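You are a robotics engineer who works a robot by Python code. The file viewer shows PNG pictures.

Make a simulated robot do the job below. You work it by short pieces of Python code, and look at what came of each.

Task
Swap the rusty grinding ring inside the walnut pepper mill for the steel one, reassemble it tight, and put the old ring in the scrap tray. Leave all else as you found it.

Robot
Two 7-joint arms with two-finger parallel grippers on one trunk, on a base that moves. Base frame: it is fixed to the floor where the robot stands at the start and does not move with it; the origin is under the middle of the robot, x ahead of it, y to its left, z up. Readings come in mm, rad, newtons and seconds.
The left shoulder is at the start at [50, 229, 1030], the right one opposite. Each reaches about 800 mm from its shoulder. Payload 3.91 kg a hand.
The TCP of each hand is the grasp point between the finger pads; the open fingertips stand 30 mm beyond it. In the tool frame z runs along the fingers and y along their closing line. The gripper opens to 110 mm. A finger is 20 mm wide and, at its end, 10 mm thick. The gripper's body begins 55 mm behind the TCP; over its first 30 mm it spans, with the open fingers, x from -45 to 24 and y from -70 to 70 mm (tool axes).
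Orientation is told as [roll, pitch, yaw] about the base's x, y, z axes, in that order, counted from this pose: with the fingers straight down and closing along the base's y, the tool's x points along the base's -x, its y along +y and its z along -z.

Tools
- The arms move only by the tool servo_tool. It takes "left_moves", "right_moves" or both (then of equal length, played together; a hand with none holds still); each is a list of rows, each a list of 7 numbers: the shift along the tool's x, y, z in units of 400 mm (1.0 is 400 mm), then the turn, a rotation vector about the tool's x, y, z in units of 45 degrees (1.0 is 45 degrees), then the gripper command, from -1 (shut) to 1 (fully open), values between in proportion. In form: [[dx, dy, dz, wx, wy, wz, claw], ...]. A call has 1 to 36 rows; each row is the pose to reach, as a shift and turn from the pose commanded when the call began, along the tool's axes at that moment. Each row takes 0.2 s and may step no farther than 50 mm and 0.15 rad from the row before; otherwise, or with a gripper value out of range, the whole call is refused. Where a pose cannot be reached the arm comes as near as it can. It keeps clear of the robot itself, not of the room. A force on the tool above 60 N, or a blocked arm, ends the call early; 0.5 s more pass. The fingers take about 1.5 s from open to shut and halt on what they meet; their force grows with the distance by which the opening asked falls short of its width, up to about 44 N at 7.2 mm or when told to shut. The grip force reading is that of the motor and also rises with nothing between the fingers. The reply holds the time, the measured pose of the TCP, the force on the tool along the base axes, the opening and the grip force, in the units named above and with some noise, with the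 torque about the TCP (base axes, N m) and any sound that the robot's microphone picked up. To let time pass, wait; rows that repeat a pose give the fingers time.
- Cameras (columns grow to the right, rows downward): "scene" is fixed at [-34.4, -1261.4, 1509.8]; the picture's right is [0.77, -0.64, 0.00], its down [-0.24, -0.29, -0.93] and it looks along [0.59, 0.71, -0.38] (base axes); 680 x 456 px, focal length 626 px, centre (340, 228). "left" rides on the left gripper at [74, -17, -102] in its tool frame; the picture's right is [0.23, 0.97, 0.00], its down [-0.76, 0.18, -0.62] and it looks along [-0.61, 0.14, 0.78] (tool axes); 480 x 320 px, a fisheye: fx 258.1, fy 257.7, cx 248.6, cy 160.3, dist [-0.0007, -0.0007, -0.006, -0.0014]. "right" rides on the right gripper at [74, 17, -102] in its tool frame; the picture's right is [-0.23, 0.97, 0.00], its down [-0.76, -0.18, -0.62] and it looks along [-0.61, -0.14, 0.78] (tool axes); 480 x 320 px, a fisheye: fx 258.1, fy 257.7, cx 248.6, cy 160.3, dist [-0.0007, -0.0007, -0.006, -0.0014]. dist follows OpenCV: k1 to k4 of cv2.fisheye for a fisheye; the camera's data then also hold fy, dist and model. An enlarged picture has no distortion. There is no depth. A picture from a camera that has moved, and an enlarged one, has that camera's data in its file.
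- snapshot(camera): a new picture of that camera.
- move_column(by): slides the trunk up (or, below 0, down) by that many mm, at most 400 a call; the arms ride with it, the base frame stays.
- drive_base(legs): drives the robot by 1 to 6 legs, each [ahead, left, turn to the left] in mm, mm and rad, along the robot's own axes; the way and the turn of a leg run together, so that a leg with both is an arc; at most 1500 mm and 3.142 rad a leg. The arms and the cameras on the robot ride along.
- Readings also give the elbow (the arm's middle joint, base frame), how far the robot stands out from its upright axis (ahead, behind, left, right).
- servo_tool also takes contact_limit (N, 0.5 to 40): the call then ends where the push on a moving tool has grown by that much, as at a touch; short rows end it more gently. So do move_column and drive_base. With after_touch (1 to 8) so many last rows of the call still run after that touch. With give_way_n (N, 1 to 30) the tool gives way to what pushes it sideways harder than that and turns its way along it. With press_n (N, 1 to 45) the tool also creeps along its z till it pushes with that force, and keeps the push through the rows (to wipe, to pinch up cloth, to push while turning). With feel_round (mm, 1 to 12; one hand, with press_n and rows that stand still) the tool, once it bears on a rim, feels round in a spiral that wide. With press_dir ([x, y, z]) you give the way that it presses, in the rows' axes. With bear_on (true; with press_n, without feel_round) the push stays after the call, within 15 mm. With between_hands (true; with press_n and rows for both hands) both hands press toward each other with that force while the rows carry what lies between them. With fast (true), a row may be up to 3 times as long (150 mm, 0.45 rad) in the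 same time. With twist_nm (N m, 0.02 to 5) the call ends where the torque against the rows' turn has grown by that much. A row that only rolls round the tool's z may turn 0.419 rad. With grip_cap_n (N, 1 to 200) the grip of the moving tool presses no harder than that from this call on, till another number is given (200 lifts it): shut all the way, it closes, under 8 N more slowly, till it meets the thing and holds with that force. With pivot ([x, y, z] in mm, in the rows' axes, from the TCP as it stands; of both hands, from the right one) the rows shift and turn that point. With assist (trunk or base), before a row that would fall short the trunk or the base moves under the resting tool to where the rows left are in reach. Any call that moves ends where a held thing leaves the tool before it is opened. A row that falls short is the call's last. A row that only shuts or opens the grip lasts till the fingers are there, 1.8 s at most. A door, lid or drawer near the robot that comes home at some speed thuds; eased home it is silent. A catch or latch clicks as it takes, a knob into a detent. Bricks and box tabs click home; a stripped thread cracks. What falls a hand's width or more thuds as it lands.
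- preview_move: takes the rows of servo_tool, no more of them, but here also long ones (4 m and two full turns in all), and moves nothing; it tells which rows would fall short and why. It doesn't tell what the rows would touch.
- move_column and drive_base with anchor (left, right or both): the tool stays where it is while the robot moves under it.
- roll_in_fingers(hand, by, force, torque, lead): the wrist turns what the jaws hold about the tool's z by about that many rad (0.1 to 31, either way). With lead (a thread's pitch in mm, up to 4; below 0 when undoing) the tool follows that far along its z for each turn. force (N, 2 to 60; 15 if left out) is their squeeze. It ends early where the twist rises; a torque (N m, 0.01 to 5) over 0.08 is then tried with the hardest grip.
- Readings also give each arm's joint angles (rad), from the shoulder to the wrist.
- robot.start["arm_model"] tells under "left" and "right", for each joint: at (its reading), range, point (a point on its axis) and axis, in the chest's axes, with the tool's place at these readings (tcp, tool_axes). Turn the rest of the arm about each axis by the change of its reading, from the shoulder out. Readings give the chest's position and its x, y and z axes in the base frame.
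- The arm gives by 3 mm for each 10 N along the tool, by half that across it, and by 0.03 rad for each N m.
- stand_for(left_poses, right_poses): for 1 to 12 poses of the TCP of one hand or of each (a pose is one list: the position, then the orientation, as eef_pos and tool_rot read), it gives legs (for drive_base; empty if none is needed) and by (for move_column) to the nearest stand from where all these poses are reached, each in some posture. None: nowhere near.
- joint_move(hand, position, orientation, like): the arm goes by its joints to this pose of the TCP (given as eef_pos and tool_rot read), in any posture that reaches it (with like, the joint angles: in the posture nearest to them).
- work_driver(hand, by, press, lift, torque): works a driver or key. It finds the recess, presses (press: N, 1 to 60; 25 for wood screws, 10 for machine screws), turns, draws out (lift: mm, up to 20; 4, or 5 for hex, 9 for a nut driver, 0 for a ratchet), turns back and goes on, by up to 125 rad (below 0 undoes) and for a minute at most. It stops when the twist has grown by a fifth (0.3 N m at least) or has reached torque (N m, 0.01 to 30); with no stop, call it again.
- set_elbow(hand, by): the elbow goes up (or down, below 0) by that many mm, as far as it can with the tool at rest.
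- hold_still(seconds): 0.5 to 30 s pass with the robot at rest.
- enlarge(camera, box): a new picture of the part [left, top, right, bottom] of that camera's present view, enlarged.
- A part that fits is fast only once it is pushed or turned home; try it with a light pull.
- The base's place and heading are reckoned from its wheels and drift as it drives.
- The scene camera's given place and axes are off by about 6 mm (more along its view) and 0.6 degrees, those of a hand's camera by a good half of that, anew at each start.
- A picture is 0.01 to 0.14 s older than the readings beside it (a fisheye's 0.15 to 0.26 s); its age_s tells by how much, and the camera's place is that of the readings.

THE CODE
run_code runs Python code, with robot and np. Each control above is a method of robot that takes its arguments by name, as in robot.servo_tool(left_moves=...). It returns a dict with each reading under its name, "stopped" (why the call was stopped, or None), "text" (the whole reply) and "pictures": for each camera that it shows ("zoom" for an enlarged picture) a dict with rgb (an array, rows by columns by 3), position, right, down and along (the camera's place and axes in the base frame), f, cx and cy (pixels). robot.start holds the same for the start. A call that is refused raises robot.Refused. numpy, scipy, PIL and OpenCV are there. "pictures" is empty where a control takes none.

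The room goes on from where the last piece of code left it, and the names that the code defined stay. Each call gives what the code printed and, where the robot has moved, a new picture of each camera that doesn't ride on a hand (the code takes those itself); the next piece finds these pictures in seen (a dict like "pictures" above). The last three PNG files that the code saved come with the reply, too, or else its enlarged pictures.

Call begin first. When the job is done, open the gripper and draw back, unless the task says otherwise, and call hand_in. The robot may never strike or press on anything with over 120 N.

Request:
begin()

```text
The code runs in /workdir/runs/start0.
time: 0.0
left_eef_pos: [462.5, 92.5, 1036.9]
left_tool_rot: [0.001, -0.001, 0.001]
left_ft_force: [0.0, -0.2, -0.3]
left_torque: [0.01, 0.01, 0.01]
left_gripper_width: 110.2
left_grasp_force: 0.1
left_joint angles: [1.915, 0.433, -1.422, 1.485, -1.272, 1.88, -2.019]
left_elbow: [323.6, 343.6, 1130.6]
right_eef_pos: [389.9, -269.4, 1094.1]
right_tool_rot: [0.001, -0.001, -0.002]
right_ft_force: [-0.6, -0.3, 1.3]
right_torque: [-0.02, 0.02, 0.0]
right_gripper_width: 110.1
right_grasp_force: 0.1
right_joint angles: [-0.298, 2.41, 0.674, 1.733, -0.752, 1.621, -2.539]
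right_elbow: [136.1, -426.1, 1252.8]
trunk travel left (down, up): [-250.0, 253.0]
robot x, y, heading: [-1.1, 0.6, -0.003]
stands out: [507.0, 295.0, 407.0, 502.0]
chest position: [-0.4, -1.1, 1030.2]
chest axes: [[1.0, 0.0, 0.0], [0.0, 1.0, 0.0], [0.0, 0.0, 1.0]]
at 0 s; pictures: scene
```

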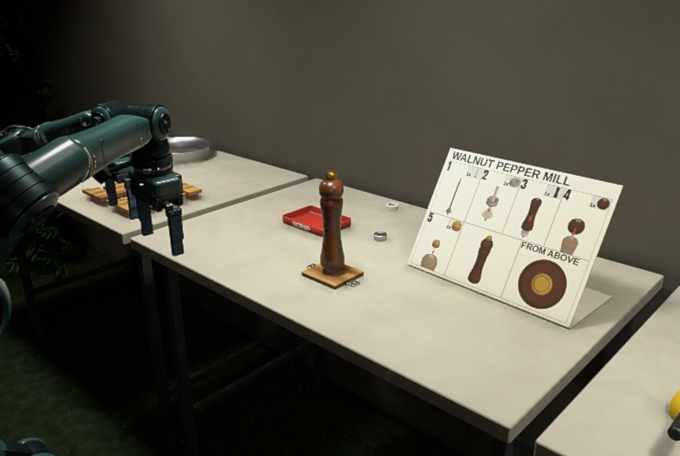

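```python
from PIL import Image
import cv2
def save(p,name,scale=1):
    im=Image.fromarray(p['rgb'] if isinstance(p,dict) else p)
    if scale!=1: im=im.resize((int(im.width*scale),int(im.height*scale)),Image.LANCZOS)
    im.save(name)
r=robot.enlarge(camera='scene',box=[400,135,640,335]); save(r['pictures']['zoom'],'a.png'); print(r['text'])
r=robot.enlarge(camera='scene',box=[270,160,420,300]); save(r['pictures']['zoom'],'b.png')
print(r['pictures']['zoom']['rgb'].shape)
print(robot.start.keys())
print(robot.start['arm_model'])
```

```text
2.28 times; it has an f, cx and cy of its own
(456, 680, 3)
dict_keys(['stopped', 'text', 'time', 'left_eef_pos', 'left_tool_rot', 'left_ft_force', 'left_torque', 'left_gripper_width', 'left_grasp_force', 'left_joint angles', 'left_elbow', 'right_eef_pos', 'right_tool_rot', 'right_ft_force', 'right_torque', 'right_gripper_width', 'right_grasp_force', 'right_joint angles', 'right_elbow', 'trunk travel left (down, up)', 'robot x, y, heading', 'stands out', 'chest position', 'chest axes', 'pictures', 'arm_model'])
{'left': {'at': [1.91428, 0.43354, -1.42297, 1.4858, -1.27165, 1.8792, -2.01865], 'range': [[-1.15192, 2.96706], [-0.40143, 2.56563], [-2.56563, 2.56563], [0.03491, 2.51327], [-2.86234, 2.86234], [-2.00713, 2.00713], [-3.00197, 3.00197]], 'point': [[50.0, 164.6, 0.0], [50.0, 229.0, 0.0], [129.5, 268.1, 28.4], [321.7, 341.3, 100.3], [377.8, 268.8, 135.1], [462.1, 93.6, 197.0], [462.1, 93.6, 142.0]], 'axis': [[0.0, -1.0, 0.0], [-0.3368, 0.0, 0.9416], [-0.8544, -0.4201, -0.3056], [0.3914, -0.1337, -0.9105], [-0.413, 0.8586, -0.3036], [0.9012, 0.4335, 0.0], [0.0, 0.0001, 1.0]], 'slides': [False, False, False, False, False, False, False], 'tcp': [462.1, 93.6, 7.0], 'tool_axes': [[-1.0, -0.0006, 0.0], [-0.0006, 1.0, -0.0001], [0.0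, -0.0001, -1.0]]}, 'right': {'at': [-0.29897, 2.41013, 0.673, 1.73276, -0.75206, 1.62141, -2.53963], 'range': [[-1.15192, 2.96706], [-0.40143, 2.56563], [-2.56563, 2.56563], [0.03491, 2.51327], [-2.86234, 2.86234], [-2.00713, 2.00713], [-3.00197, 3.00197]], 'point': [[50.0, -164.6, 0.0], [50.0, -229.0, 0.0], [70.4, -291.1, 66.1], [135.4, -426.8, 223.8], [221.5, -384.2, 243.3], [389.4, -268.8, 253.6], [389.4, -268.8, 198.6]], 'axis': [[0.0, -1.0, 0.0], [-0.9556, 0.0, 0.2946], [0.2192, -0.6679, 0.7112], [-0.4418, 0.582, 0.6827], [0.8232, 0.5655, 0.0506], [-0.5663, 0.8242, 0.0006], [-0.0003, 0.0005, -1.0]], 'slides': [False, False, False, False, False, False, False], 'tcp': [389.4, -268.7, 63.6], 'tool_axes': [[-1.0, 0.0, 0.0003], [0.0, 1.0, 0.0005], [-0.0003, 0.0005, -1.0]]}}
at 0 s; pictures: a.png, b.png
```

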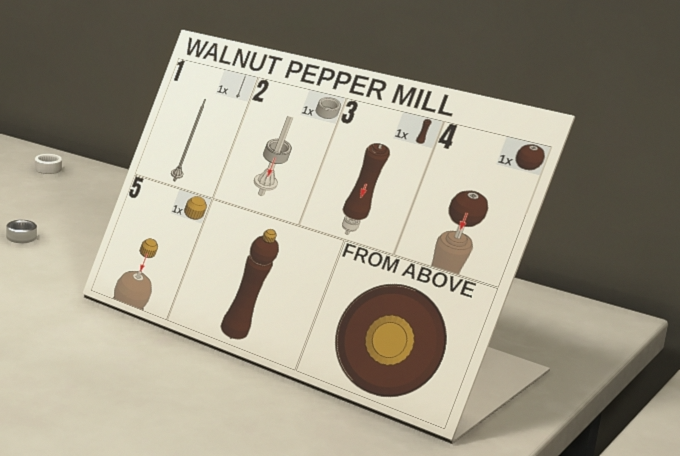

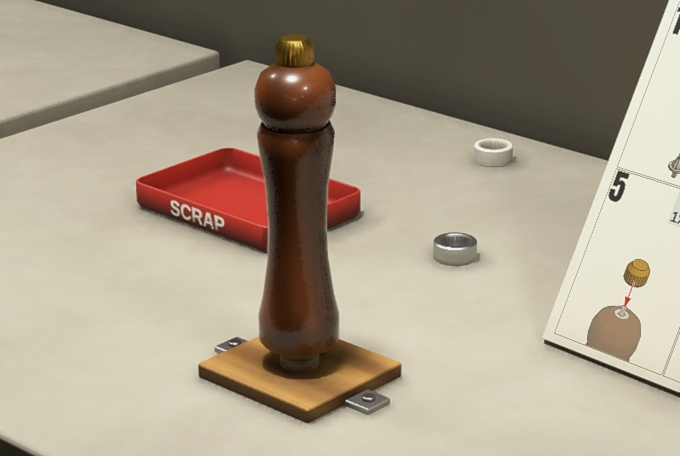

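```python
r=robot.enlarge(camera='scene',box=[430,155,530,235]); save(r['pictures']['zoom'],'a.png'); print(r['text'])
r=robot.enlarge(camera='scene',box=[505,175,615,260]); save(r['pictures']['zoom'],'b.png')
r=robot.enlarge(camera='scene',box=[290,230,380,295]); save(r['pictures']['zoom'],'c.png')
```

```text
5.70 times; it has an f, cx and cy of its own
at 0 s; pictures: a.png, b.png, c.png
```

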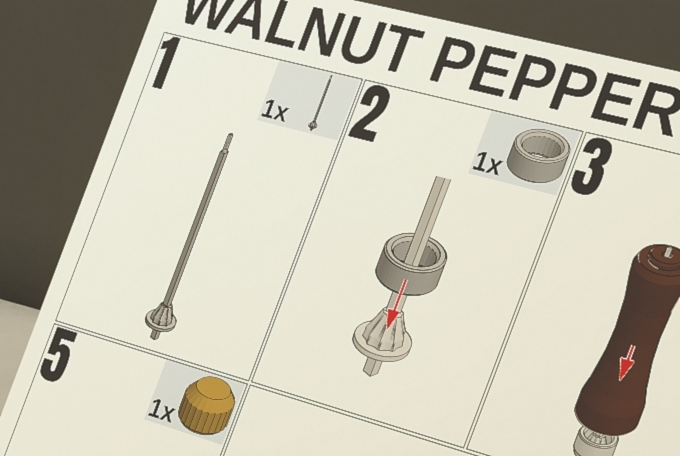

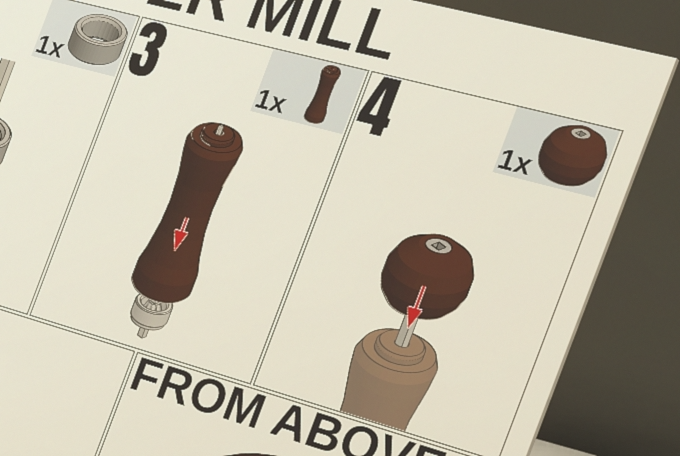

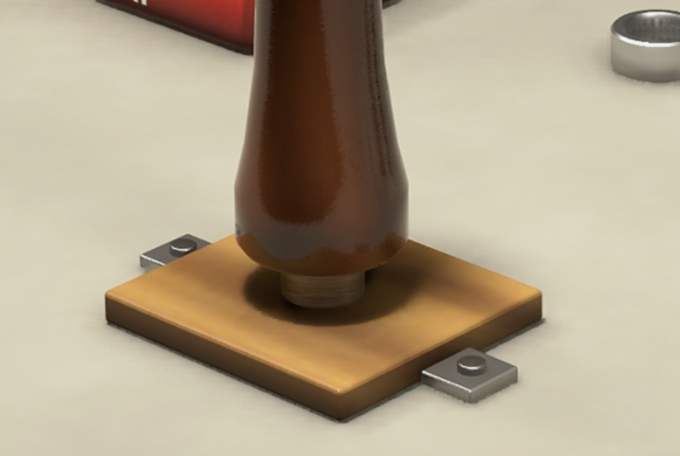

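```python
r=robot.snapshot(camera='left'); pl=r['pictures']['left']; save(pl,'a.png',2); print(r['text'])
r=robot.snapshot(camera='right'); pr=r['pictures']['right']; save(pr,'b.png',2)
print({k:v for k,v in pr.items() if k!='rgb'})
print({k:v for k,v in robot.start['pictures']['scene'].items() if k!='rgb'})
```

```text
taken
{'position': array([ 316.3, -250.6, 1195.7]), 'right': array([ 2.268e-01,  9.739e-01, -3.000e-04]), 'down': array([ 0.7618, -0.1773,  0.6231]), 'along': array([ 0.6068, -0.1416, -0.7821]), 'f': 258.1, 'cx': 248.6, 'cy': 160.3, 'fy': 257.7, 'dist': array([-0.0007, -0.0007, -0.006 , -0.0014]), 'model': 'fisheye', 'age_s': 0.194}
{'position': array([  -34.4, -1261.4,  1509.8]), 'right': array([ 0.766 , -0.6428,  0.    ]), 'down': array([-0.2435, -0.2901, -0.9255]), 'along': array([ 0.5949,  0.7089, -0.3788]), 'f': 626.4, 'cx': 340.0, 'cy': 228.0, 'age_s': 0.034}
at 0 s; pictures: a.png, b.png
```

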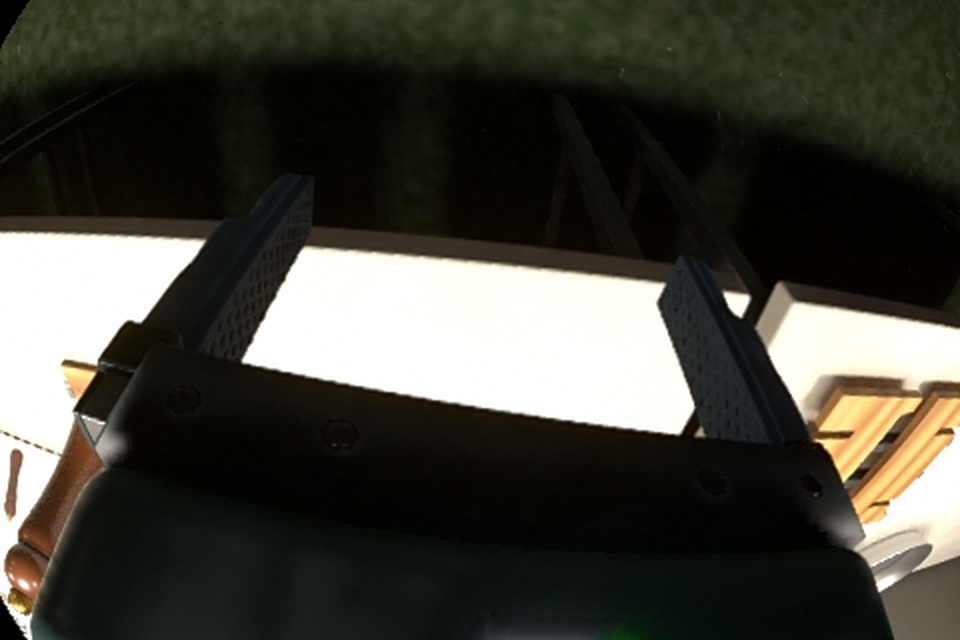

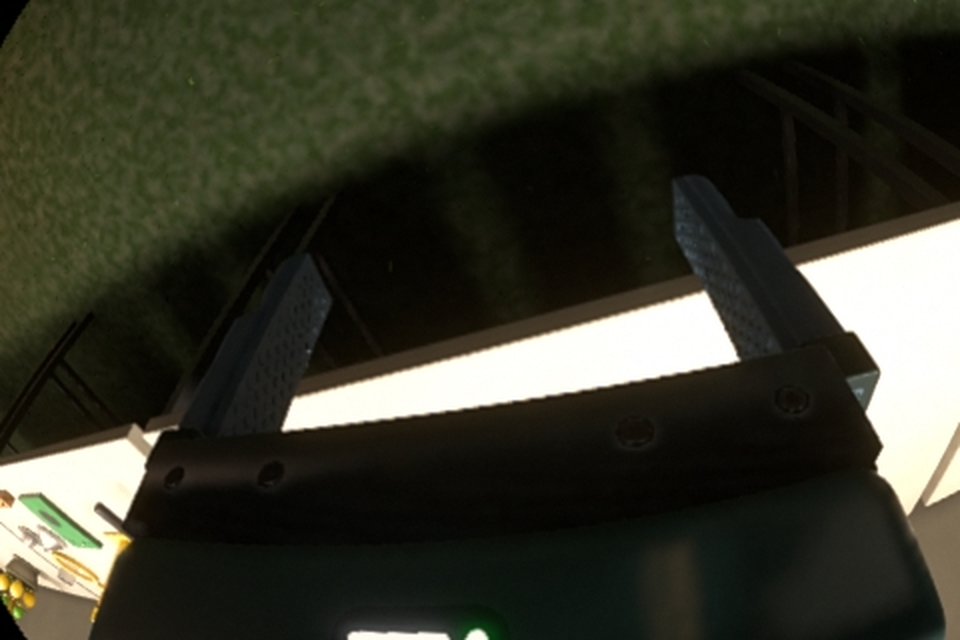

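```python
from scipy.spatial.transform import Rotation as Rot
np.set_printoptions(precision=2,suppress=True)
def ray(p,u,v):
    x=(u-p['cx'])/p['f']; y=(v-p['cy'])/p.get('fy',p['f'])
    if p.get('model')=='fisheye':
        td=np.hypot(x,y); k=p['dist']; t=td
        for i in range(20):
            t=td/(1+k[0]*t**2+k[1]*t**4+k[2]*t**6+k[3]*t**8)
        s=np.sin(t)/max(td,1e-9); d=np.array([x*s,y*s,np.cos(t)])
    else: d=np.array([x,y,1.])
    d=d[0]*np.array(p['right'])+d[1]*np.array(p['down'])+d[2]*np.array(p['along'])
    return np.array(p['position'],float),d/np.linalg.norm(d)
def proj(p,X):
    d=np.array(X,float)-p['position']
    c=np.array([d@p['right'],d@p['down'],d@p['along']])
    if p.get('model')=='fisheye':
        r=np.hypot(c[0],c[1]); t=np.arctan2(r,c[2]); k=p['dist']
        td=t*(1+k[0]*t**2+k[1]*t**4+k[2]*t**6+k[3]*t**8)
        return np.array([p['cx']+p['f']*td*c[0]/r,p['cy']+p['fy']*td*c[1]/r])
    return np.array([p['cx']+p['f']*c[0]/c[2],p['cy']+p.get('fy',p['f'])*c[1]/c[2]])
def tri(rays):
    A=np.zeros((3,3)); b=np.zeros(3)
    for o,d in rays:
        M=np.eye(3)-np.outer(d,d); A+=M; b+=M@o
    X=np.linalg.solve(A,b)
    return X,[float(np.linalg.norm(np.cross(X-o,d))) for o,d in rays]
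def onz(p,u,v,z):
    o,d=ray(p,u,v); return o+d*(z-o[2])/d[2]
S=robot.start['pictures']['scene']
print(tri([ray(S,331,177),ray(pl,10,301)]))
print(tri([ray(S,331,189),ray(pl,12,285)]))
print(tri([ray(S,131,237),ray(pl,375,147)]))
for z in (750,800,850):
    print(z,[onz(S,*uv,z) for uv in [(131,237),(509,431),(663,275),(333,275),(380,238),(392,207),(316,222)]])
```

```text
(array([ 801.73, -234.42, 1092.98]), [3.2157712772705627, 3.2157712772706595])
(array([ 797.74, -239.01, 1065.07]), [1.2891865502543096, 1.28918655025396])
(array([544.73, 311.73, 839.96]), [4.460163352551281, 4.460163352551296])
750 [array([616.35, 519.82, 750.  ]), array([ 774.57, -767.21,  750.  ]), array([1612.55, -658.5 ,  750.  ]), array([928.52, -84.49, 750.  ]), array([1200.99,   18.96,  750.  ]), array([1422.08,  192.04,  750.  ]), array([1131.96,  250.88,  750.  ])]
800 [array([573.53, 402.6 , 800.  ]), array([ 721.33, -799.73,  800.  ]), array([1504.17, -698.18,  800.  ]), array([ 865.15, -161.94,  800.  ]), array([1119.69,  -65.3 ,  800.  ]), array([1326.23,   96.4 ,  800.  ]), array([1055.21,  151.36,  800.  ])]
850 [array([530.71, 285.39, 850.  ]), array([ 668.1 , -832.25,  850.  ]), array([1395.79, -737.85,  850.  ]), array([ 801.78, -239.39,  850.  ]), array([1038.39, -149.56,  850.  ]), array([1230.38,    0.75,  850.  ]), array([978.45,  51.85, 850.  ])]
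at 0 s; pictures: none, as the robot has not moved
```

```python
def gam(rgb,g=0.45): return (255*(rgb/255.)**g).astype(np.uint8)
save(gam(S['rgb'],0.4),'a.png',1.6)
save(gam(pr['rgb'],0.4),'b.png',2)
R0=np.diag([-1.,1,-1])
def Rm(rpy): return Rot.from_euler('xyz',rpy).as_matrix()@R0
def rpy(R): return Rot.from_matrix(R@R0.T).as_euler('xyz')
ST=dict(robot.start)
GR={'left':1.0,'right':1.0}
def upd(r):
    for k,v in r.items():
        if k not in('pictures',): ST[k]=v
    return r
def pose(h): return np.array(ST[h+'_eef_pos'],float),Rm(ST[h+'_tool_rot'])
def brief(r,hs=('left','right')):
    print('t',r.get('time'),'stopped:',r.get('stopped'))
    for h in hs:
        print(' ',h,'pos',r[h+'_eef_pos'],'rot',r[h+'_tool_rot'],'F',r[h+'_ft_force'],'T',r[h+'_torque'],'w',r[h+'_gripper_width'],'gf',r[h+'_grasp_force'])
    std=('time','left_','right_','trunk travel','robot x','stands out','chest ')
    for l in r['text'].split('\n'):
        if not l.startswith(std): print('  >',l)
def g_of(w): return float(np.clip(w/55.-1,-1,1))
def mkrows(h,P=None,R=None,g=None,step=30,astep=0.12,n=None,hold=0,frm=None):
    p0,Ra=frm if frm is not None else pose(h)
    if P is None: P=p0
    if R is None: R=Ra
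    if g is None: g=GR[h]
    d=Ra.T@(np.array(P,float)-p0); w=Rot.from_matrix(Ra.T@R).as_rotvec()
    if n is None: n=max(1,int(np.ceil(max(np.linalg.norm(d)/step,np.linalg.norm(w)/astep))))
    rows=[list(d*(i/n)/400)+list(w*(i/n)/(np.pi/4))+[g] for i in range(1,n+1)]
    rows+= [rows[-1]]*hold
    return [[float(x) for x in r] for r in rows]
print(robot.stand_for.__doc__)
```

```text
None
at 0 s; pictures: a.png, b.png
```

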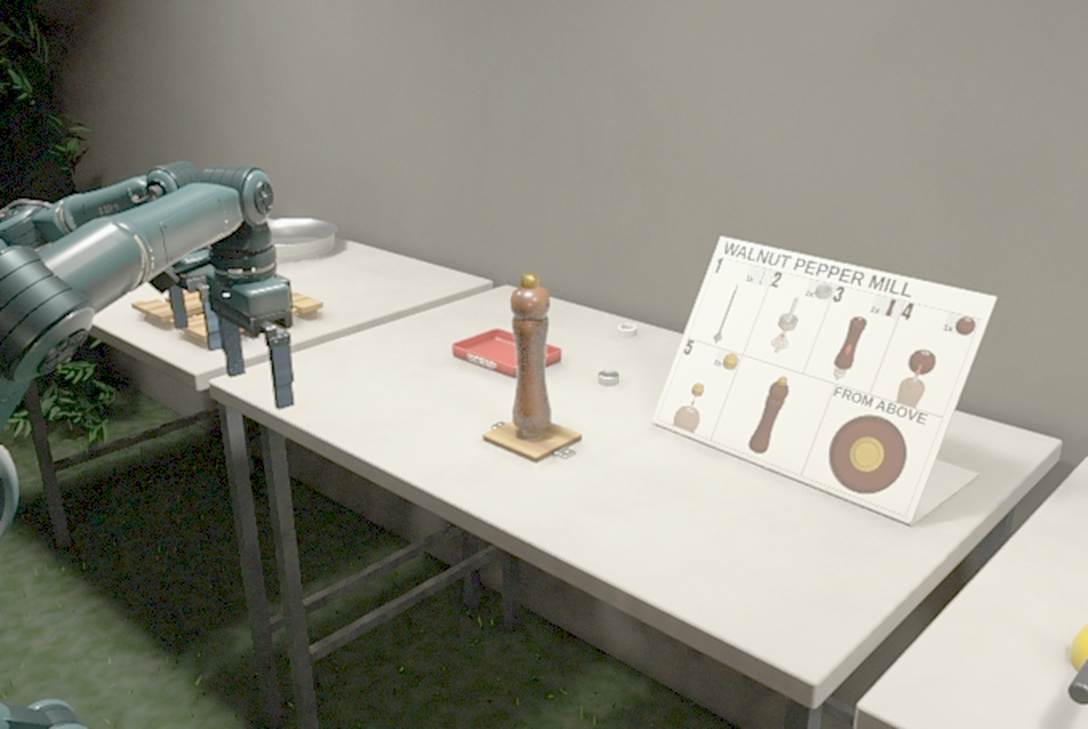

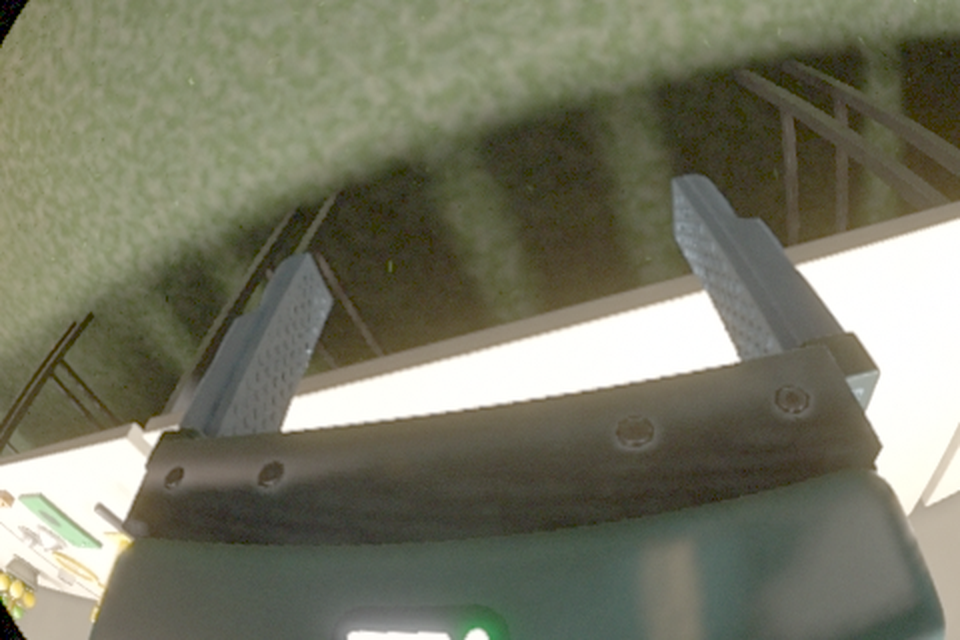

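```python
def mv(h,P=None,R=None,g=None,step=30,astep=0.12,n=None,hold=0,quiet=False,**kw):
    if g is not None: GR[h]=g
    rows=mkrows(h,P,R,g,step,astep,n,hold)
    r=upd(robot.servo_tool(**{h+'_moves':rows},**kw))
    if not quiet: brief(r,(h,))
    return r
def snap(c): 
    return robot.snapshot(camera=c)['pictures'][c]
def zoom(c,box): 
    return robot.enlarge(camera=c,box=[float(b) for b in box])['pictures']['zoom']
r=upd(robot.move_column(by=100)); brief(r)
mv('right',[420,-330,1200],Rm([0,-0.7,0]))
mv('left',[460,120,1170],Rm([0,-0.7,-0.3]))
pl=snap('left'); pr=snap('right')
save(pl,'a.png',2); save(pr,'b.png',2)
```

```text
t 1.8 stopped: None
  left pos [462.3, 93.4, 1136.1] rot [0.001, -0.001, 0.001] F [-0.4, 0.7, 0.3] T [0.02, 0.01, 0.01] w 110.2 gf 0.1
  right pos [390.2, -269.3, 1193.3] rot [0.002, -0.001, -0.002] F [0.0, 0.0, 0.2] T [-0.01, 0.01, 0.0] w 110.1 gf 0.1
t 3.5 stopped: None
  right pos [419.5, -329.0, 1202.0] rot [-0.007, -0.7, 0.007] F [0.1, 0.3, 0.0] T [0.0, 0.01, 0.0] w 110.1 gf 0.1
  > right joints allow a turn about the tool's z of: [5.76, -0.524]
t 5.3 stopped: None
  left pos [459.3, 119.1, 1171.6] rot [-0.003, -0.696, -0.296] F [0.1, -0.4, 0.1] T [0.01, -0.01, -0.01] w 110.2 gf 0.1
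  > left joints allow a turn about the tool's z of: [0.873, -5.236]
at 5 s; pictures: scene, a.png, b.png
```

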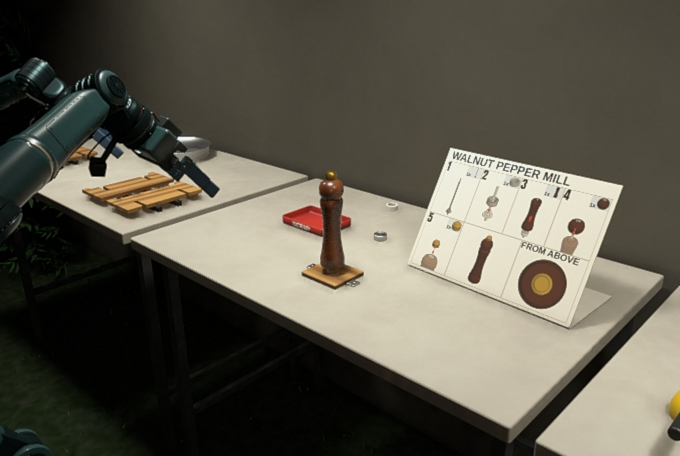

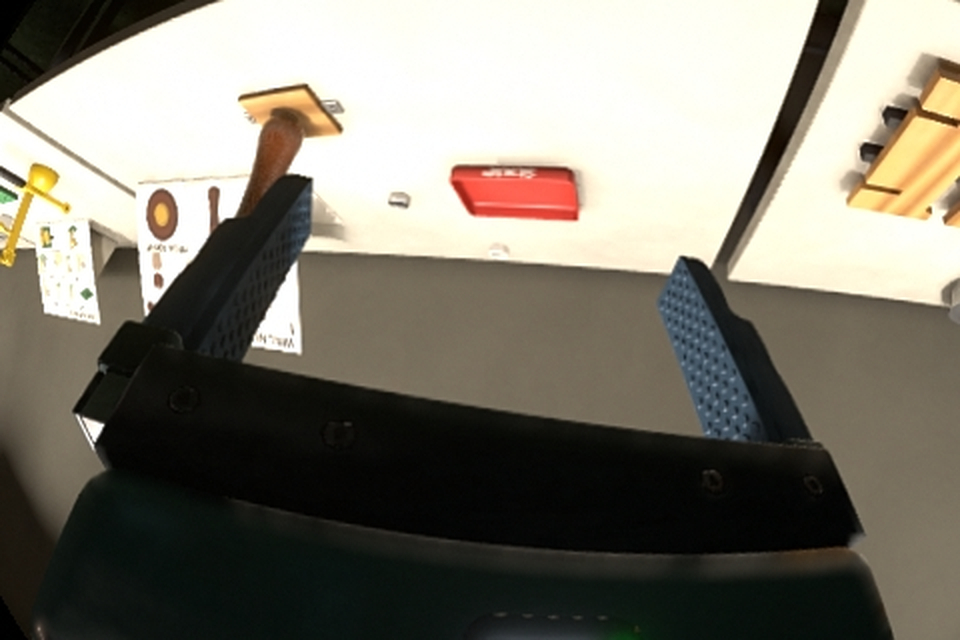

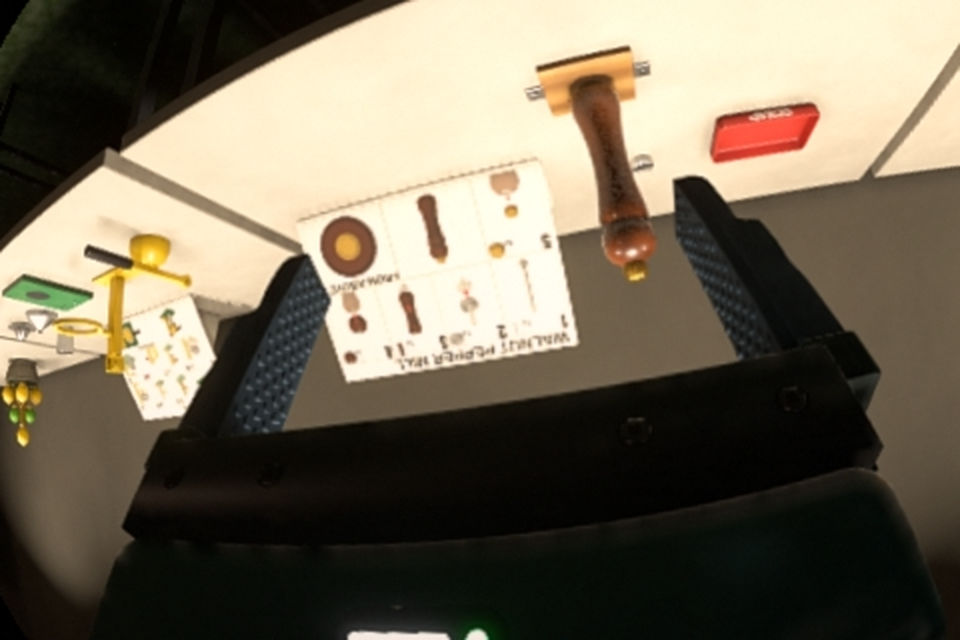

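```python
print('ring',tri([ray(S,380,236.5),ray(pl,399/2,200/2),ray(pr,643/2,162/2)]))
print('nut',tri([ray(S,331,176),ray(pr,636/2,270/2)]))
print('plate near-left corner',tri([ray(S,302.5,272),ray(pl,307/2,86/2),ray(pr,630/2,50/2)]))
print('plate near-right corner',tri([ray(S,333,286),ray(pl,240/2,99/2),ray(pr,537/2,70/2)]))
print('tray',tri([ray(S,316.5,219),ray(pl,516/2,192/2),ray(pr,765/2,133/2)]))
print('white',tri([ray(S,392,206),ray(pl,499/2,252/2)]))
for uv in [(407,265),(570,328),(451,148),(624,186)]: print(onz(S,*uv,843))
print('card TL',tri([ray(S,451,148),ray(pr,578/2,345/2)]),'TR',tri([ray(S,624,186),ray(pr,347/2,382/2)]))
```

```text
ring (array([1033.17, -155.24,  865.02]), [6.807029506770806, 11.51245317074112, 5.466812219493726])
nut (array([ 798.11, -238.67, 1094.97]), [1.230552323897946, 1.2305523238981309])
plate near-left corner (array([ 753.33, -188.74,  858.37]), [4.44461626818909, 5.3065867259997, 0.8718109422124767])
plate near-right corner (array([ 760.72, -294.14,  861.24]), [5.069055275974299, 7.049186607632416, 2.270503130381082])
tray (array([970.39,  37.33, 872.11]), [6.1427159737993735, 8.796941713507524, 3.15437608991348])
white (array([1214.74,  -17.16,  872.9 ]), [10.430843352340384, 10.430843352340052])
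[ 984.64 -303.03  843.  ]
[1025.9  -721.21  843.  ]
[1914.66  355.81  843.  ]
[1983.44 -341.62  843.  ]
card TL (array([1114.98, -307.76, 1116.22]), [0.3537919389784432, 0.3537919389782112]) TR (array([1147.25, -723.13, 1115.15]), [4.0523970074292865, 4.052397007428904])
at 5 s; pictures: none, as the robot has not moved
```

```python
mv('left',[400,200,1200],Rm([0,-0.5,-0.3]),quiet=True)
r=upd(robot.drive_base(legs=[[0,-200,0],[270,0,0]])); print(r['text'])
pl=snap('left'); pr=snap('right')
save(pl,'a.png',2); save(pr,'b.png',2)
```

```text
time: 10.7
left_eef_pos: [677.5, 3.9, 1197.0]
left_tool_rot: [0.002, -0.504, -0.294]
left_ft_force: [0.4, 0.8, 0.4]
left_torque: [0.0, 0.0, -0.03]
left_gripper_width: 110.2
left_grasp_force: 0.0
left_joint angles: [2.054, 0.972, -1.276, 2.053, -1.37, 1.702, -2.297]
left_elbow: [489.5, 279.5, 1224.7]
right_eef_pos: [702.5, -523.5, 1201.1]
right_tool_rot: [0.001, -0.699, 0.008]
right_ft_force: [0.2, 0.6, -0.1]
right_torque: [0.03, 0.02, 0.02]
right_gripper_width: 110.1
right_grasp_force: 0.1
right_joint angles: [-0.031, 1.979, 0.606, 2.079, -1.381, 1.281, -2.407]
right_elbow: [355.8, -706.6, 1266.6]
trunk travel left (down, up): [-350.0, 153.0]
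robot x, y, heading: [281.6, -199.9, 0.003]
stands out: [447.0, 295.0, 540.0, 581.0]
chest position: [280.4, -197.3, 1130.0]
chest axes: [[1.0, 0.0085, -0.0004], [-0.0085, 1.0, 0.0], [0.0004, 0.0, 1.0]]
at 11 s; pictures: scene, a.png, b.png
```

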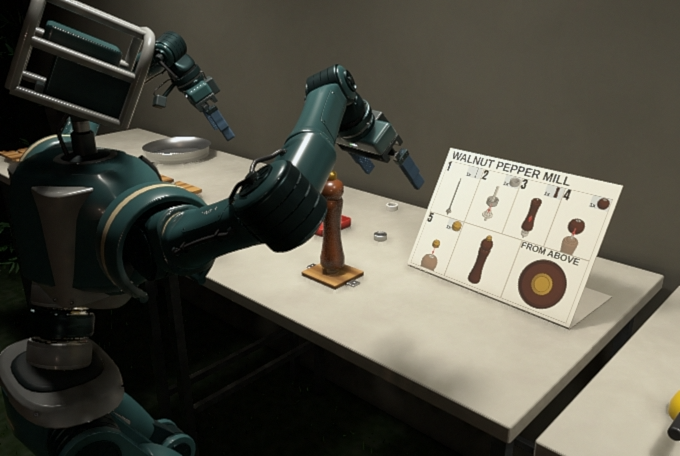

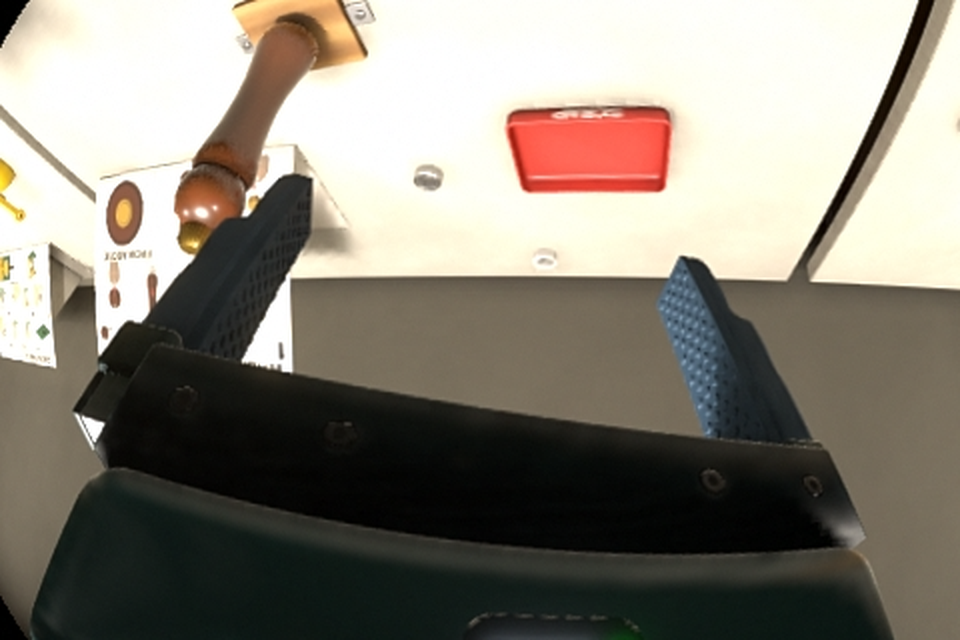

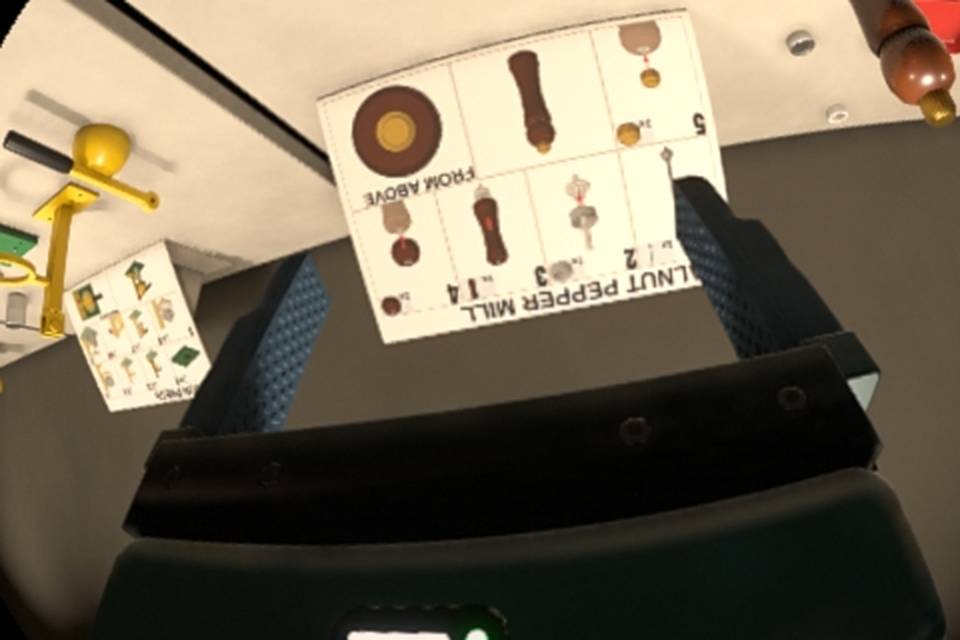

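```python
def zat(c,X,half=30,base=None):
    p=base if base is not None else snap(c)
    u,v=proj(p,X); W,H=(680,456) if c=='scene' else (480,320)
    hw=half*1.5
    u=np.clip(u,hw,W-hw); v=np.clip(v,half,H-half)
    return zoom(c,[u-hw,v-half,u+hw,v+half])
def rot180(p): return p['rgb'][::-1,::-1].copy()
z1=zoom('right',[245,65,335,150]); save(rot180(z1),'a.png',2)
z2=zat('right',[1033,-155,860],27); save(rot180(z2),'b.png',2)
z3=zat('scene',[1033,-155,860],38,S); save(z3,'c.png',1)
print({k:v for k,v in z2.items() if k!='rgb'},z2['rgb'].shape)
```

```text
{'position': array([ 580.6, -506.4, 1230.5]), 'right': array([0.17, 0.98, 0.15]), 'down': array([ 0.18, -0.18,  0.97]), 'along': array([ 0.97, -0.13, -0.21]), 'f': 730.6, 'cx': -364.9, 'cy': 761.6, 'age_s': 0.176} (480, 480, 3)
at 11 s; pictures: a.png, b.png, c.png
```

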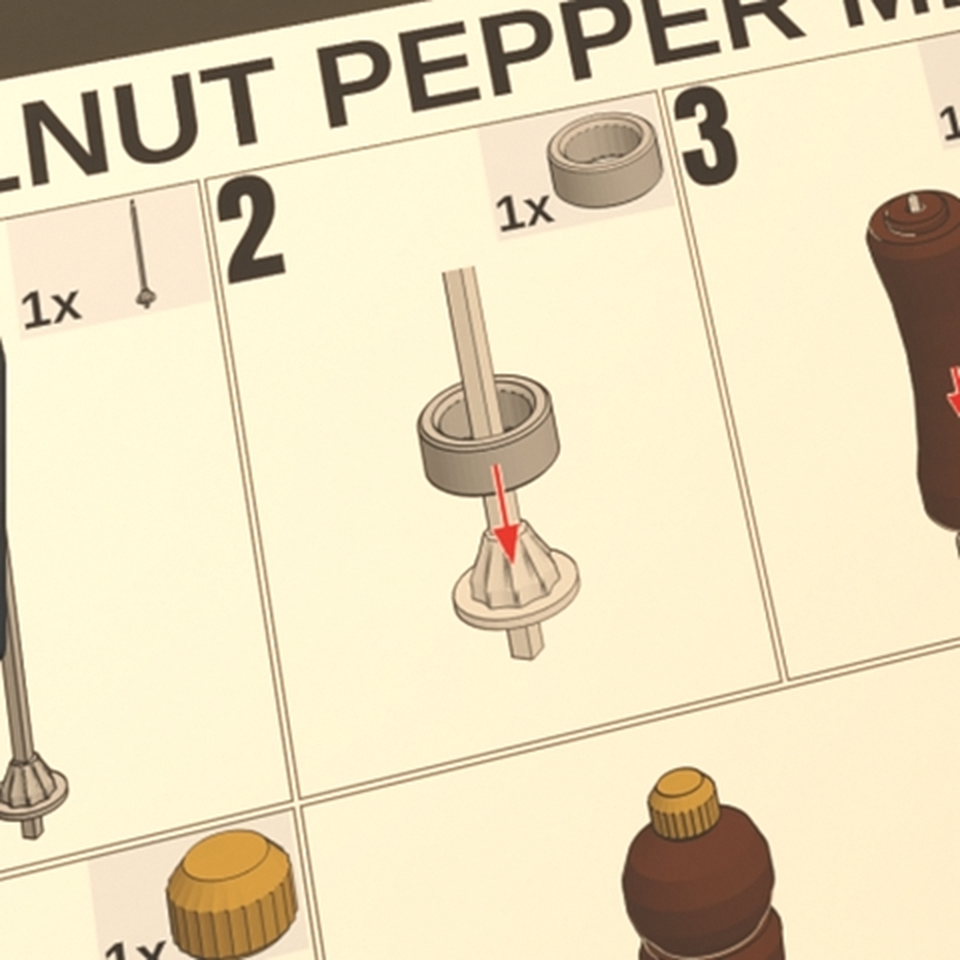

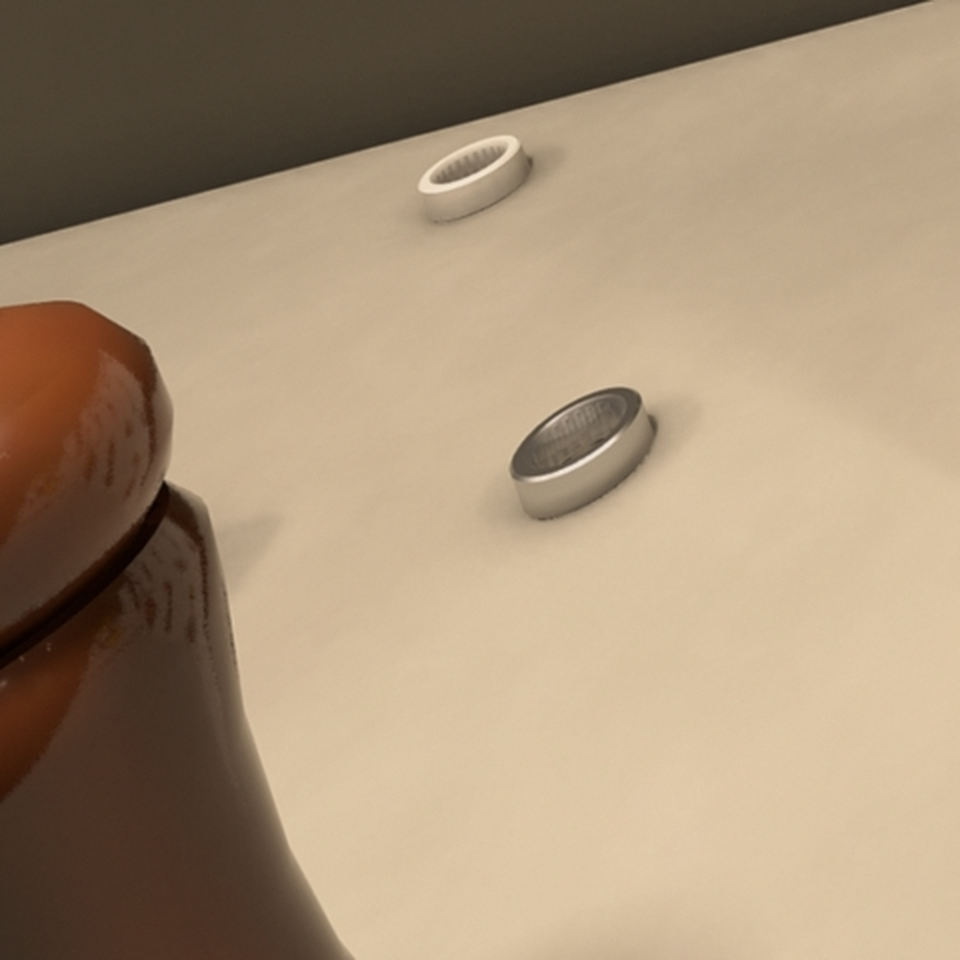

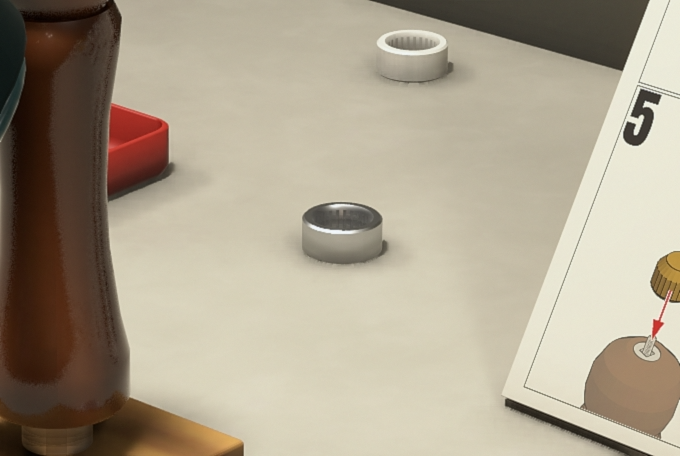

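```python
mv('right',[798,-239,1200],Rm([0,0,0]))
mv('right',[798,-239,1165],Rm([0,0,0]))
V=[]
def view(c,X,half=27,tag=''):
    f=snap(c); z=zat(c,X,half,f)
    d=dict(c=c,full=f,z=z,pose=pose(c) if c!='scene' else None,tag=tag)
    V.append(d); return d
robot.hold_still(seconds=0.5)
d=view('right',[798,-239,1095],40); save(d['full'],'a.png',2); save(d['z'],'b.png',2)
```

```text
t 12.8 stopped: None
  right pos [760.7, -342.9, 1199.8] rot [0.002, -0.253, 0.0] F [-0.4, -0.3, 0.8] T [-0.01, 0.02, 0.04] w 110.1 gf 0.0
  > right hand out of reach, approached as far as the arm can: row 8 (row 8: joint 2 at its end (1 is at the shoulder); short by 28.0 mm and 0.07 rad)
  > right joints allow a turn about the tool's z of: [5.061, -0.873]
t 13.2 stopped: None
  right pos [763.5, -342.2, 1199.5] rot [0.002, -0.253, 0.001] F [-0.1, 0.5, 0.1] T [-0.02, 0.04, -0.02] w 110.1 gf 0.0
  > right hand out of reach, approached as far as the arm can: row 1 (row 1: joint 2 at its end (1 is at the shoulder); short by 29.0 mm and 0.07 rad)
  > right joints allow a turn about the tool's z of: [5.061, -0.873]
at 14 s; pictures: scene, a.png, b.png
```

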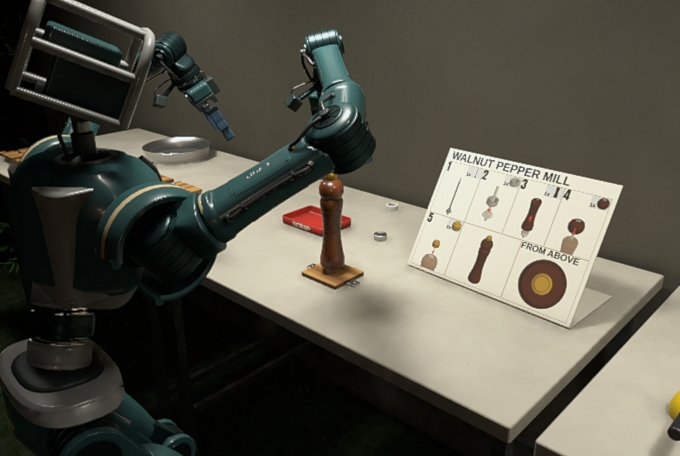

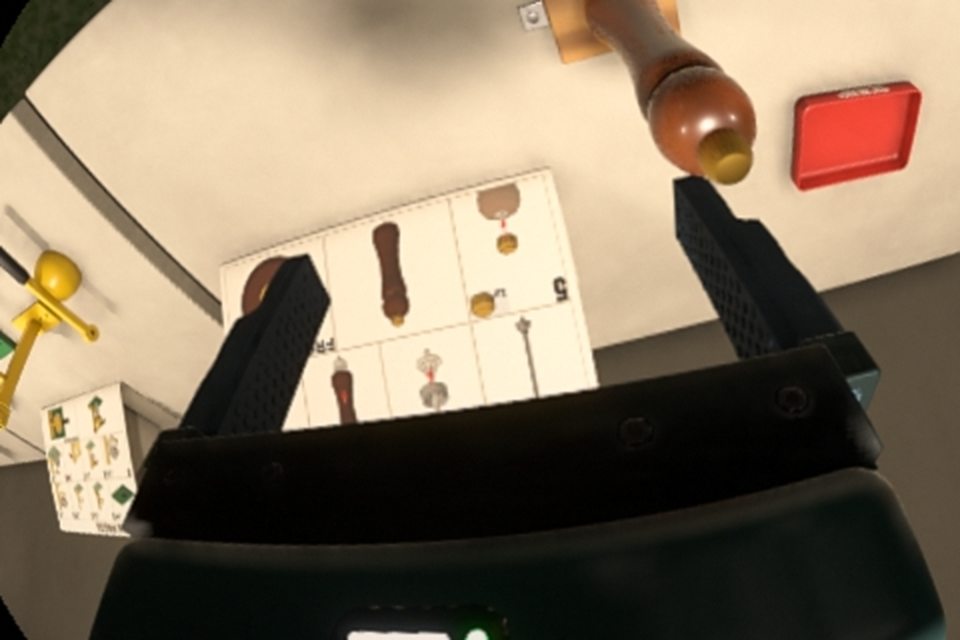

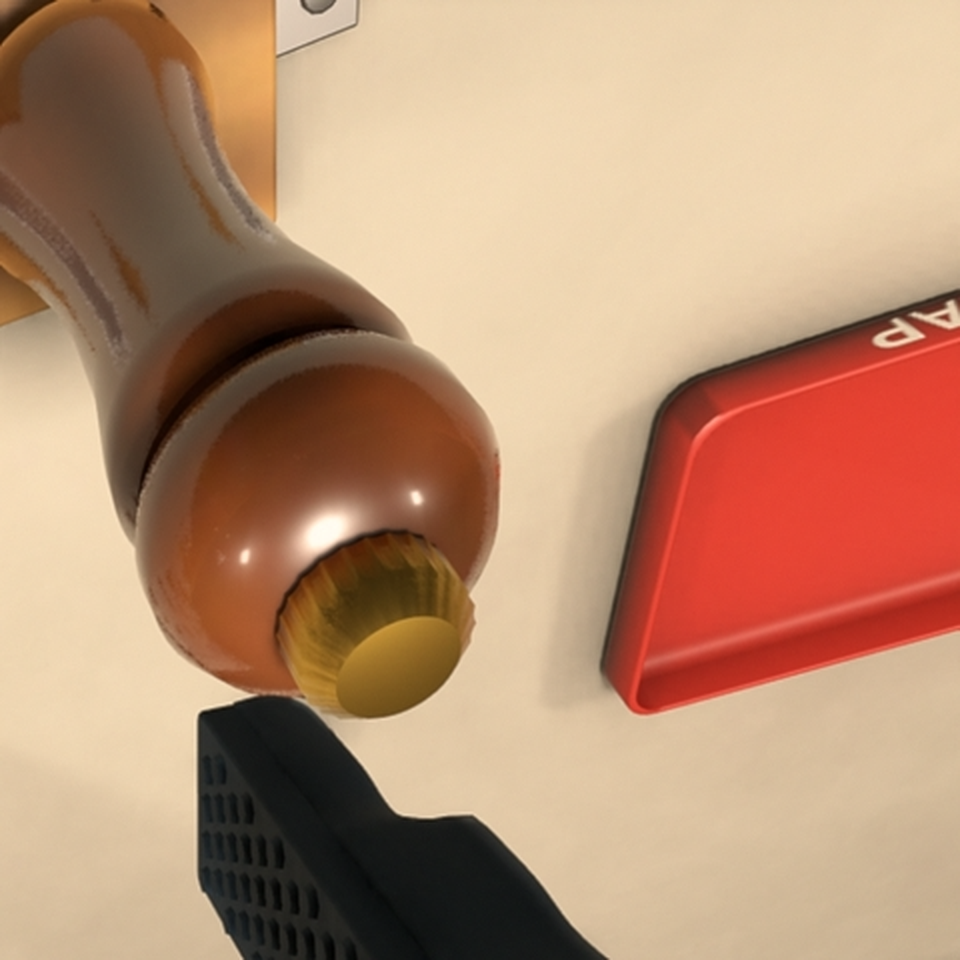

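```python
from scipy.optimize import least_squares
AM=robot.start['arm_model']
def fk(h,q,chest=None):
    m=AM[h]; R=np.eye(3); t=np.zeros(3); pts=[]
    for i in range(7):
        a=np.array(m['axis'][i]); a/=np.linalg.norm(a); p=np.array(m['point'][i])
        pts.append(R@p+t)
        Ri=Rot.from_rotvec(a*(q[i]-m['at'][i])).as_matrix()
        t=t+R@(p-Ri@p); R=R@Ri
    P=R@np.array(m['tcp'])+t; Rt=R@np.array(m['tool_axes']).T
    C=np.array(ST['chest axes']).T; c=np.array(ST['chest position'] if chest is None else chest)
    return C@P+c,C@Rt,[C@p+c for p in pts]
for h in('left','right'):
    P,R,pts=fk(h,ST[h+'_joint angles']); print(h,ST[h+'_joint angles'],P,ST[h+'_eef_pos'],rpy(R),pts[3],ST[h+'_elbow'])
print(ST['chest position'])
def ik(h,P,R,q0,chest=None,w=0.02):
    lo,hi=np.array(AM[h]['range']).T
    q0=np.clip(q0,lo+1e-3,hi-1e-3)
    def f(q):
        p,r,_=fk(h,q,chest)
        return np.r_[(p-P)/100,Rot.from_matrix(r@R.T).as_rotvec()*2,w*(q-q0)]
    s=least_squares(f,q0,bounds=(lo,hi),max_nfev=60)
    e=f(s.x); return s.x,np.linalg.norm(e[:3])*100,np.linalg.norm(e[3:6])/2
def margin(h,q):
    lo,hi=np.array(AM[h]['range']).T; return np.minimum(q-lo,hi-q).min()
def iks(h,P,R,chest=None,n=25,seed=0):
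    rg=np.random.default_rng(seed); lo,hi=np.array(AM[h]['range']).T; out=[]
    for i in range(n):
        q,e,a=ik(h,np.array(P,float),R,lo+(hi-lo)*(0.15+0.7*rg.random(7)),chest,0.005)
        if e<2 and a<0.01: out.append(q)
    out.sort(key=lambda q:-margin(h,q)); return out
for h in ('right','left'):
  for ch in ([280,-197,1130],[280,-197,1230]):
    print(h,ch)
    for q in iks(h,[798,-239,1150],Rm([0,0,0]),ch)[:5]: print(q,round(margin(h,q),2),fk(h,q,ch)[2][3])
```

```text
left [2.054, 0.97, -1.276, 2.051, -1.368, 1.703, -2.299] [ 676.68    4.69 1196.35] [677.6, 4.0, 1197.2] [ 0.  -0.5 -0.3] [ 491.79  278.75 1222.6 ] [489.5, 279.5, 1224.7]
right [-0.953, 2.562, 1.524, 1.532, -1.269, 1.733, -2.162] [ 762.16 -342.07 1199.26] [763.5, -342.2, 1199.5] [ 0.   -0.25 -0.  ] [ 553.57 -576.75 1284.5 ] [555.4, -575.7, 1287.0]
[279.4, -197.0, 1128.7]
right [280, -197, 1130]
[ 2.14  0.17 -1.84  1.08  2.14 -1.7   0.88] 0.31 [ 595.68 -456.05 1291.32]
[ 2.09  0.18 -1.76  1.08 -1.07  1.74 -2.24] 0.27 [ 601.45 -458.74 1280.92]
[ 2.    0.19 -1.58  1.08 -1.23  1.83 -2.2 ] 0.18 [ 612.88 -461.2  1257.73]
[ 1.98  0.19 -1.54  1.08 -1.26  1.85 -2.19] 0.16 [ 615.29 -461.12 1252.34]
[ 1.94  0.19 -1.48  1.08 -1.31  1.88 -2.18] 0.13 [ 618.67 -460.58 1244.34]
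right [280, -197, 1230]
[ 2.05  0.21 -1.97  1.28  2.11 -1.45  0.94] 0.55 [ 608.19 -470.89 1364.71]
[ 1.9   0.26 -1.73  1.28 -1.24  1.59 -2.13] 0.41 [ 621.71 -482.22 1326.64]
[ 1.87  0.26 -1.68  1.28 -1.28  1.62 -2.13] 0.38 [ 624.12 -483.35 1318.35]
[ 1.85  0.26 -1.66  1.28 -1.31  1.64 -2.12] 0.37 [ 625.38 -483.79 1313.77]
[ 1.78  0.26 -1.53  1.28 -1.41  1.72 -2.1 ] 0.29 [ 630.41 -484.21 1293.21]
left [280, -197, 1130]
[ 2.11 -0.14 -1.86  0.75 -0.95  1.73 -2.29] 0.26 [ 592.61  -27.32 1281.46]
[ 2.05 -0.13 -1.71  0.75  2.04 -1.78  0.89] 0.22 [ 600.64  -23.87 1267.94]
[ 2.01 -0.12 -1.6   0.75 -1.21  1.82 -2.23] 0.18 [ 605.55  -22.9  1258.2 ]
[ 2.01 -0.12 -1.6   0.75 -1.21  1.82 -2.23] 0.18 [ 605.68  -22.9  1257.92]
[ 1.95 -0.12 -1.46  0.75 -1.35  1.88 -2.22] 0.13 [ 611.55  -23.47 1244.03]
left [280, -197, 1230]
[ 1.87 -0.03 -1.7   1.01 -1.24  1.62 -2.12] 0.37 [ 624.37    5.64 1319.34]
[ 1.88 -0.03 -1.72  1.01  1.92 -1.61  1.01] 0.37 [ 623.59    5.28 1321.76]
[ 1.84 -0.03 -1.64  1.01 -1.3   1.65 -2.11] 0.36 [ 626.95    6.55 1310.57]
[ 1.98 -0.06 -1.91  1.01 -1.03  1.51 -2.17] 0.34 [ 613.64   -1.56 1347.4 ]
[ 1.82 -0.03 -1.6   1.01 -1.34  1.67 -2.11] 0.34 [ 628.37    6.84 1305.2 ]
at 14 s; pictures: none, as the robot has not moved
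```

```python
r=upd(robot.move_column(by=100)); brief(r)
mv('right',[650,-520,1300],Rm([0,-0.4,0]))
P=[680,-480,1290]; R=Rm([0,-0.4,0])
q,e,a=ik('right',np.array(P),R,np.array([2.0,0.6,-1.7,1.6,-1.2,1.6,-2.2])); print(q,e,a)
try:
    r=upd(robot.joint_move(hand='right',position=P,orientation=[0,-0.4,0],like=[float(x) for x in q])); brief(r); print(r['right_joint angles'])
except robot.Refused as ex: print('refused',ex)
```

```text
t 15.5 stopped: None
  left pos [678.6, 4.3, 1295.8] rot [0.002, -0.503, -0.293] F [-0.2, -0.8, 0.0] T [-0.03, 0.01, 0.01] w 110.2 gf 0.0
  right pos [762.7, -342.4, 1299.1] rot [0.002, -0.253, 0.001] F [-0.1, -0.5, 0.6] T [0.01, 0.04, 0.02] w 110.1 gf 0.1
t 17.5 stopped: None
  right pos [647.9, -518.6, 1298.6] rot [0.004, -0.404, -0.001] F [0.1, -0.2, -0.1] T [0.04, -0.02, -0.03] w 110.1 gf 0.1
  > right joints allow a turn about the tool's z of: [5.411, -0.698]
[ 2.27  1.13 -1.56  1.99 -1.33  1.78 -2.24] 0.012138139950043286 5.1953664054335956e-05
t 23.7 stopped: None
  left pos [678.0, 4.3, 1297.6] rot [0.004, -0.503, -0.295] F [-0.1, -0.7, 0.1] T [0.0, 0.01, -0.03] w 110.2 gf 0.0
  right pos [681.6, -479.8, 1291.6] rot [0.004, -0.398, -0.003] F [-0.4, 0.7, 0.1] T [0.02, -0.01, -0.02] w 110.1 gf 0.0
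[2.199, 1.129, -1.477, 1.993, -1.354, 1.805, -2.238]
at 24 s; pictures: scene
```

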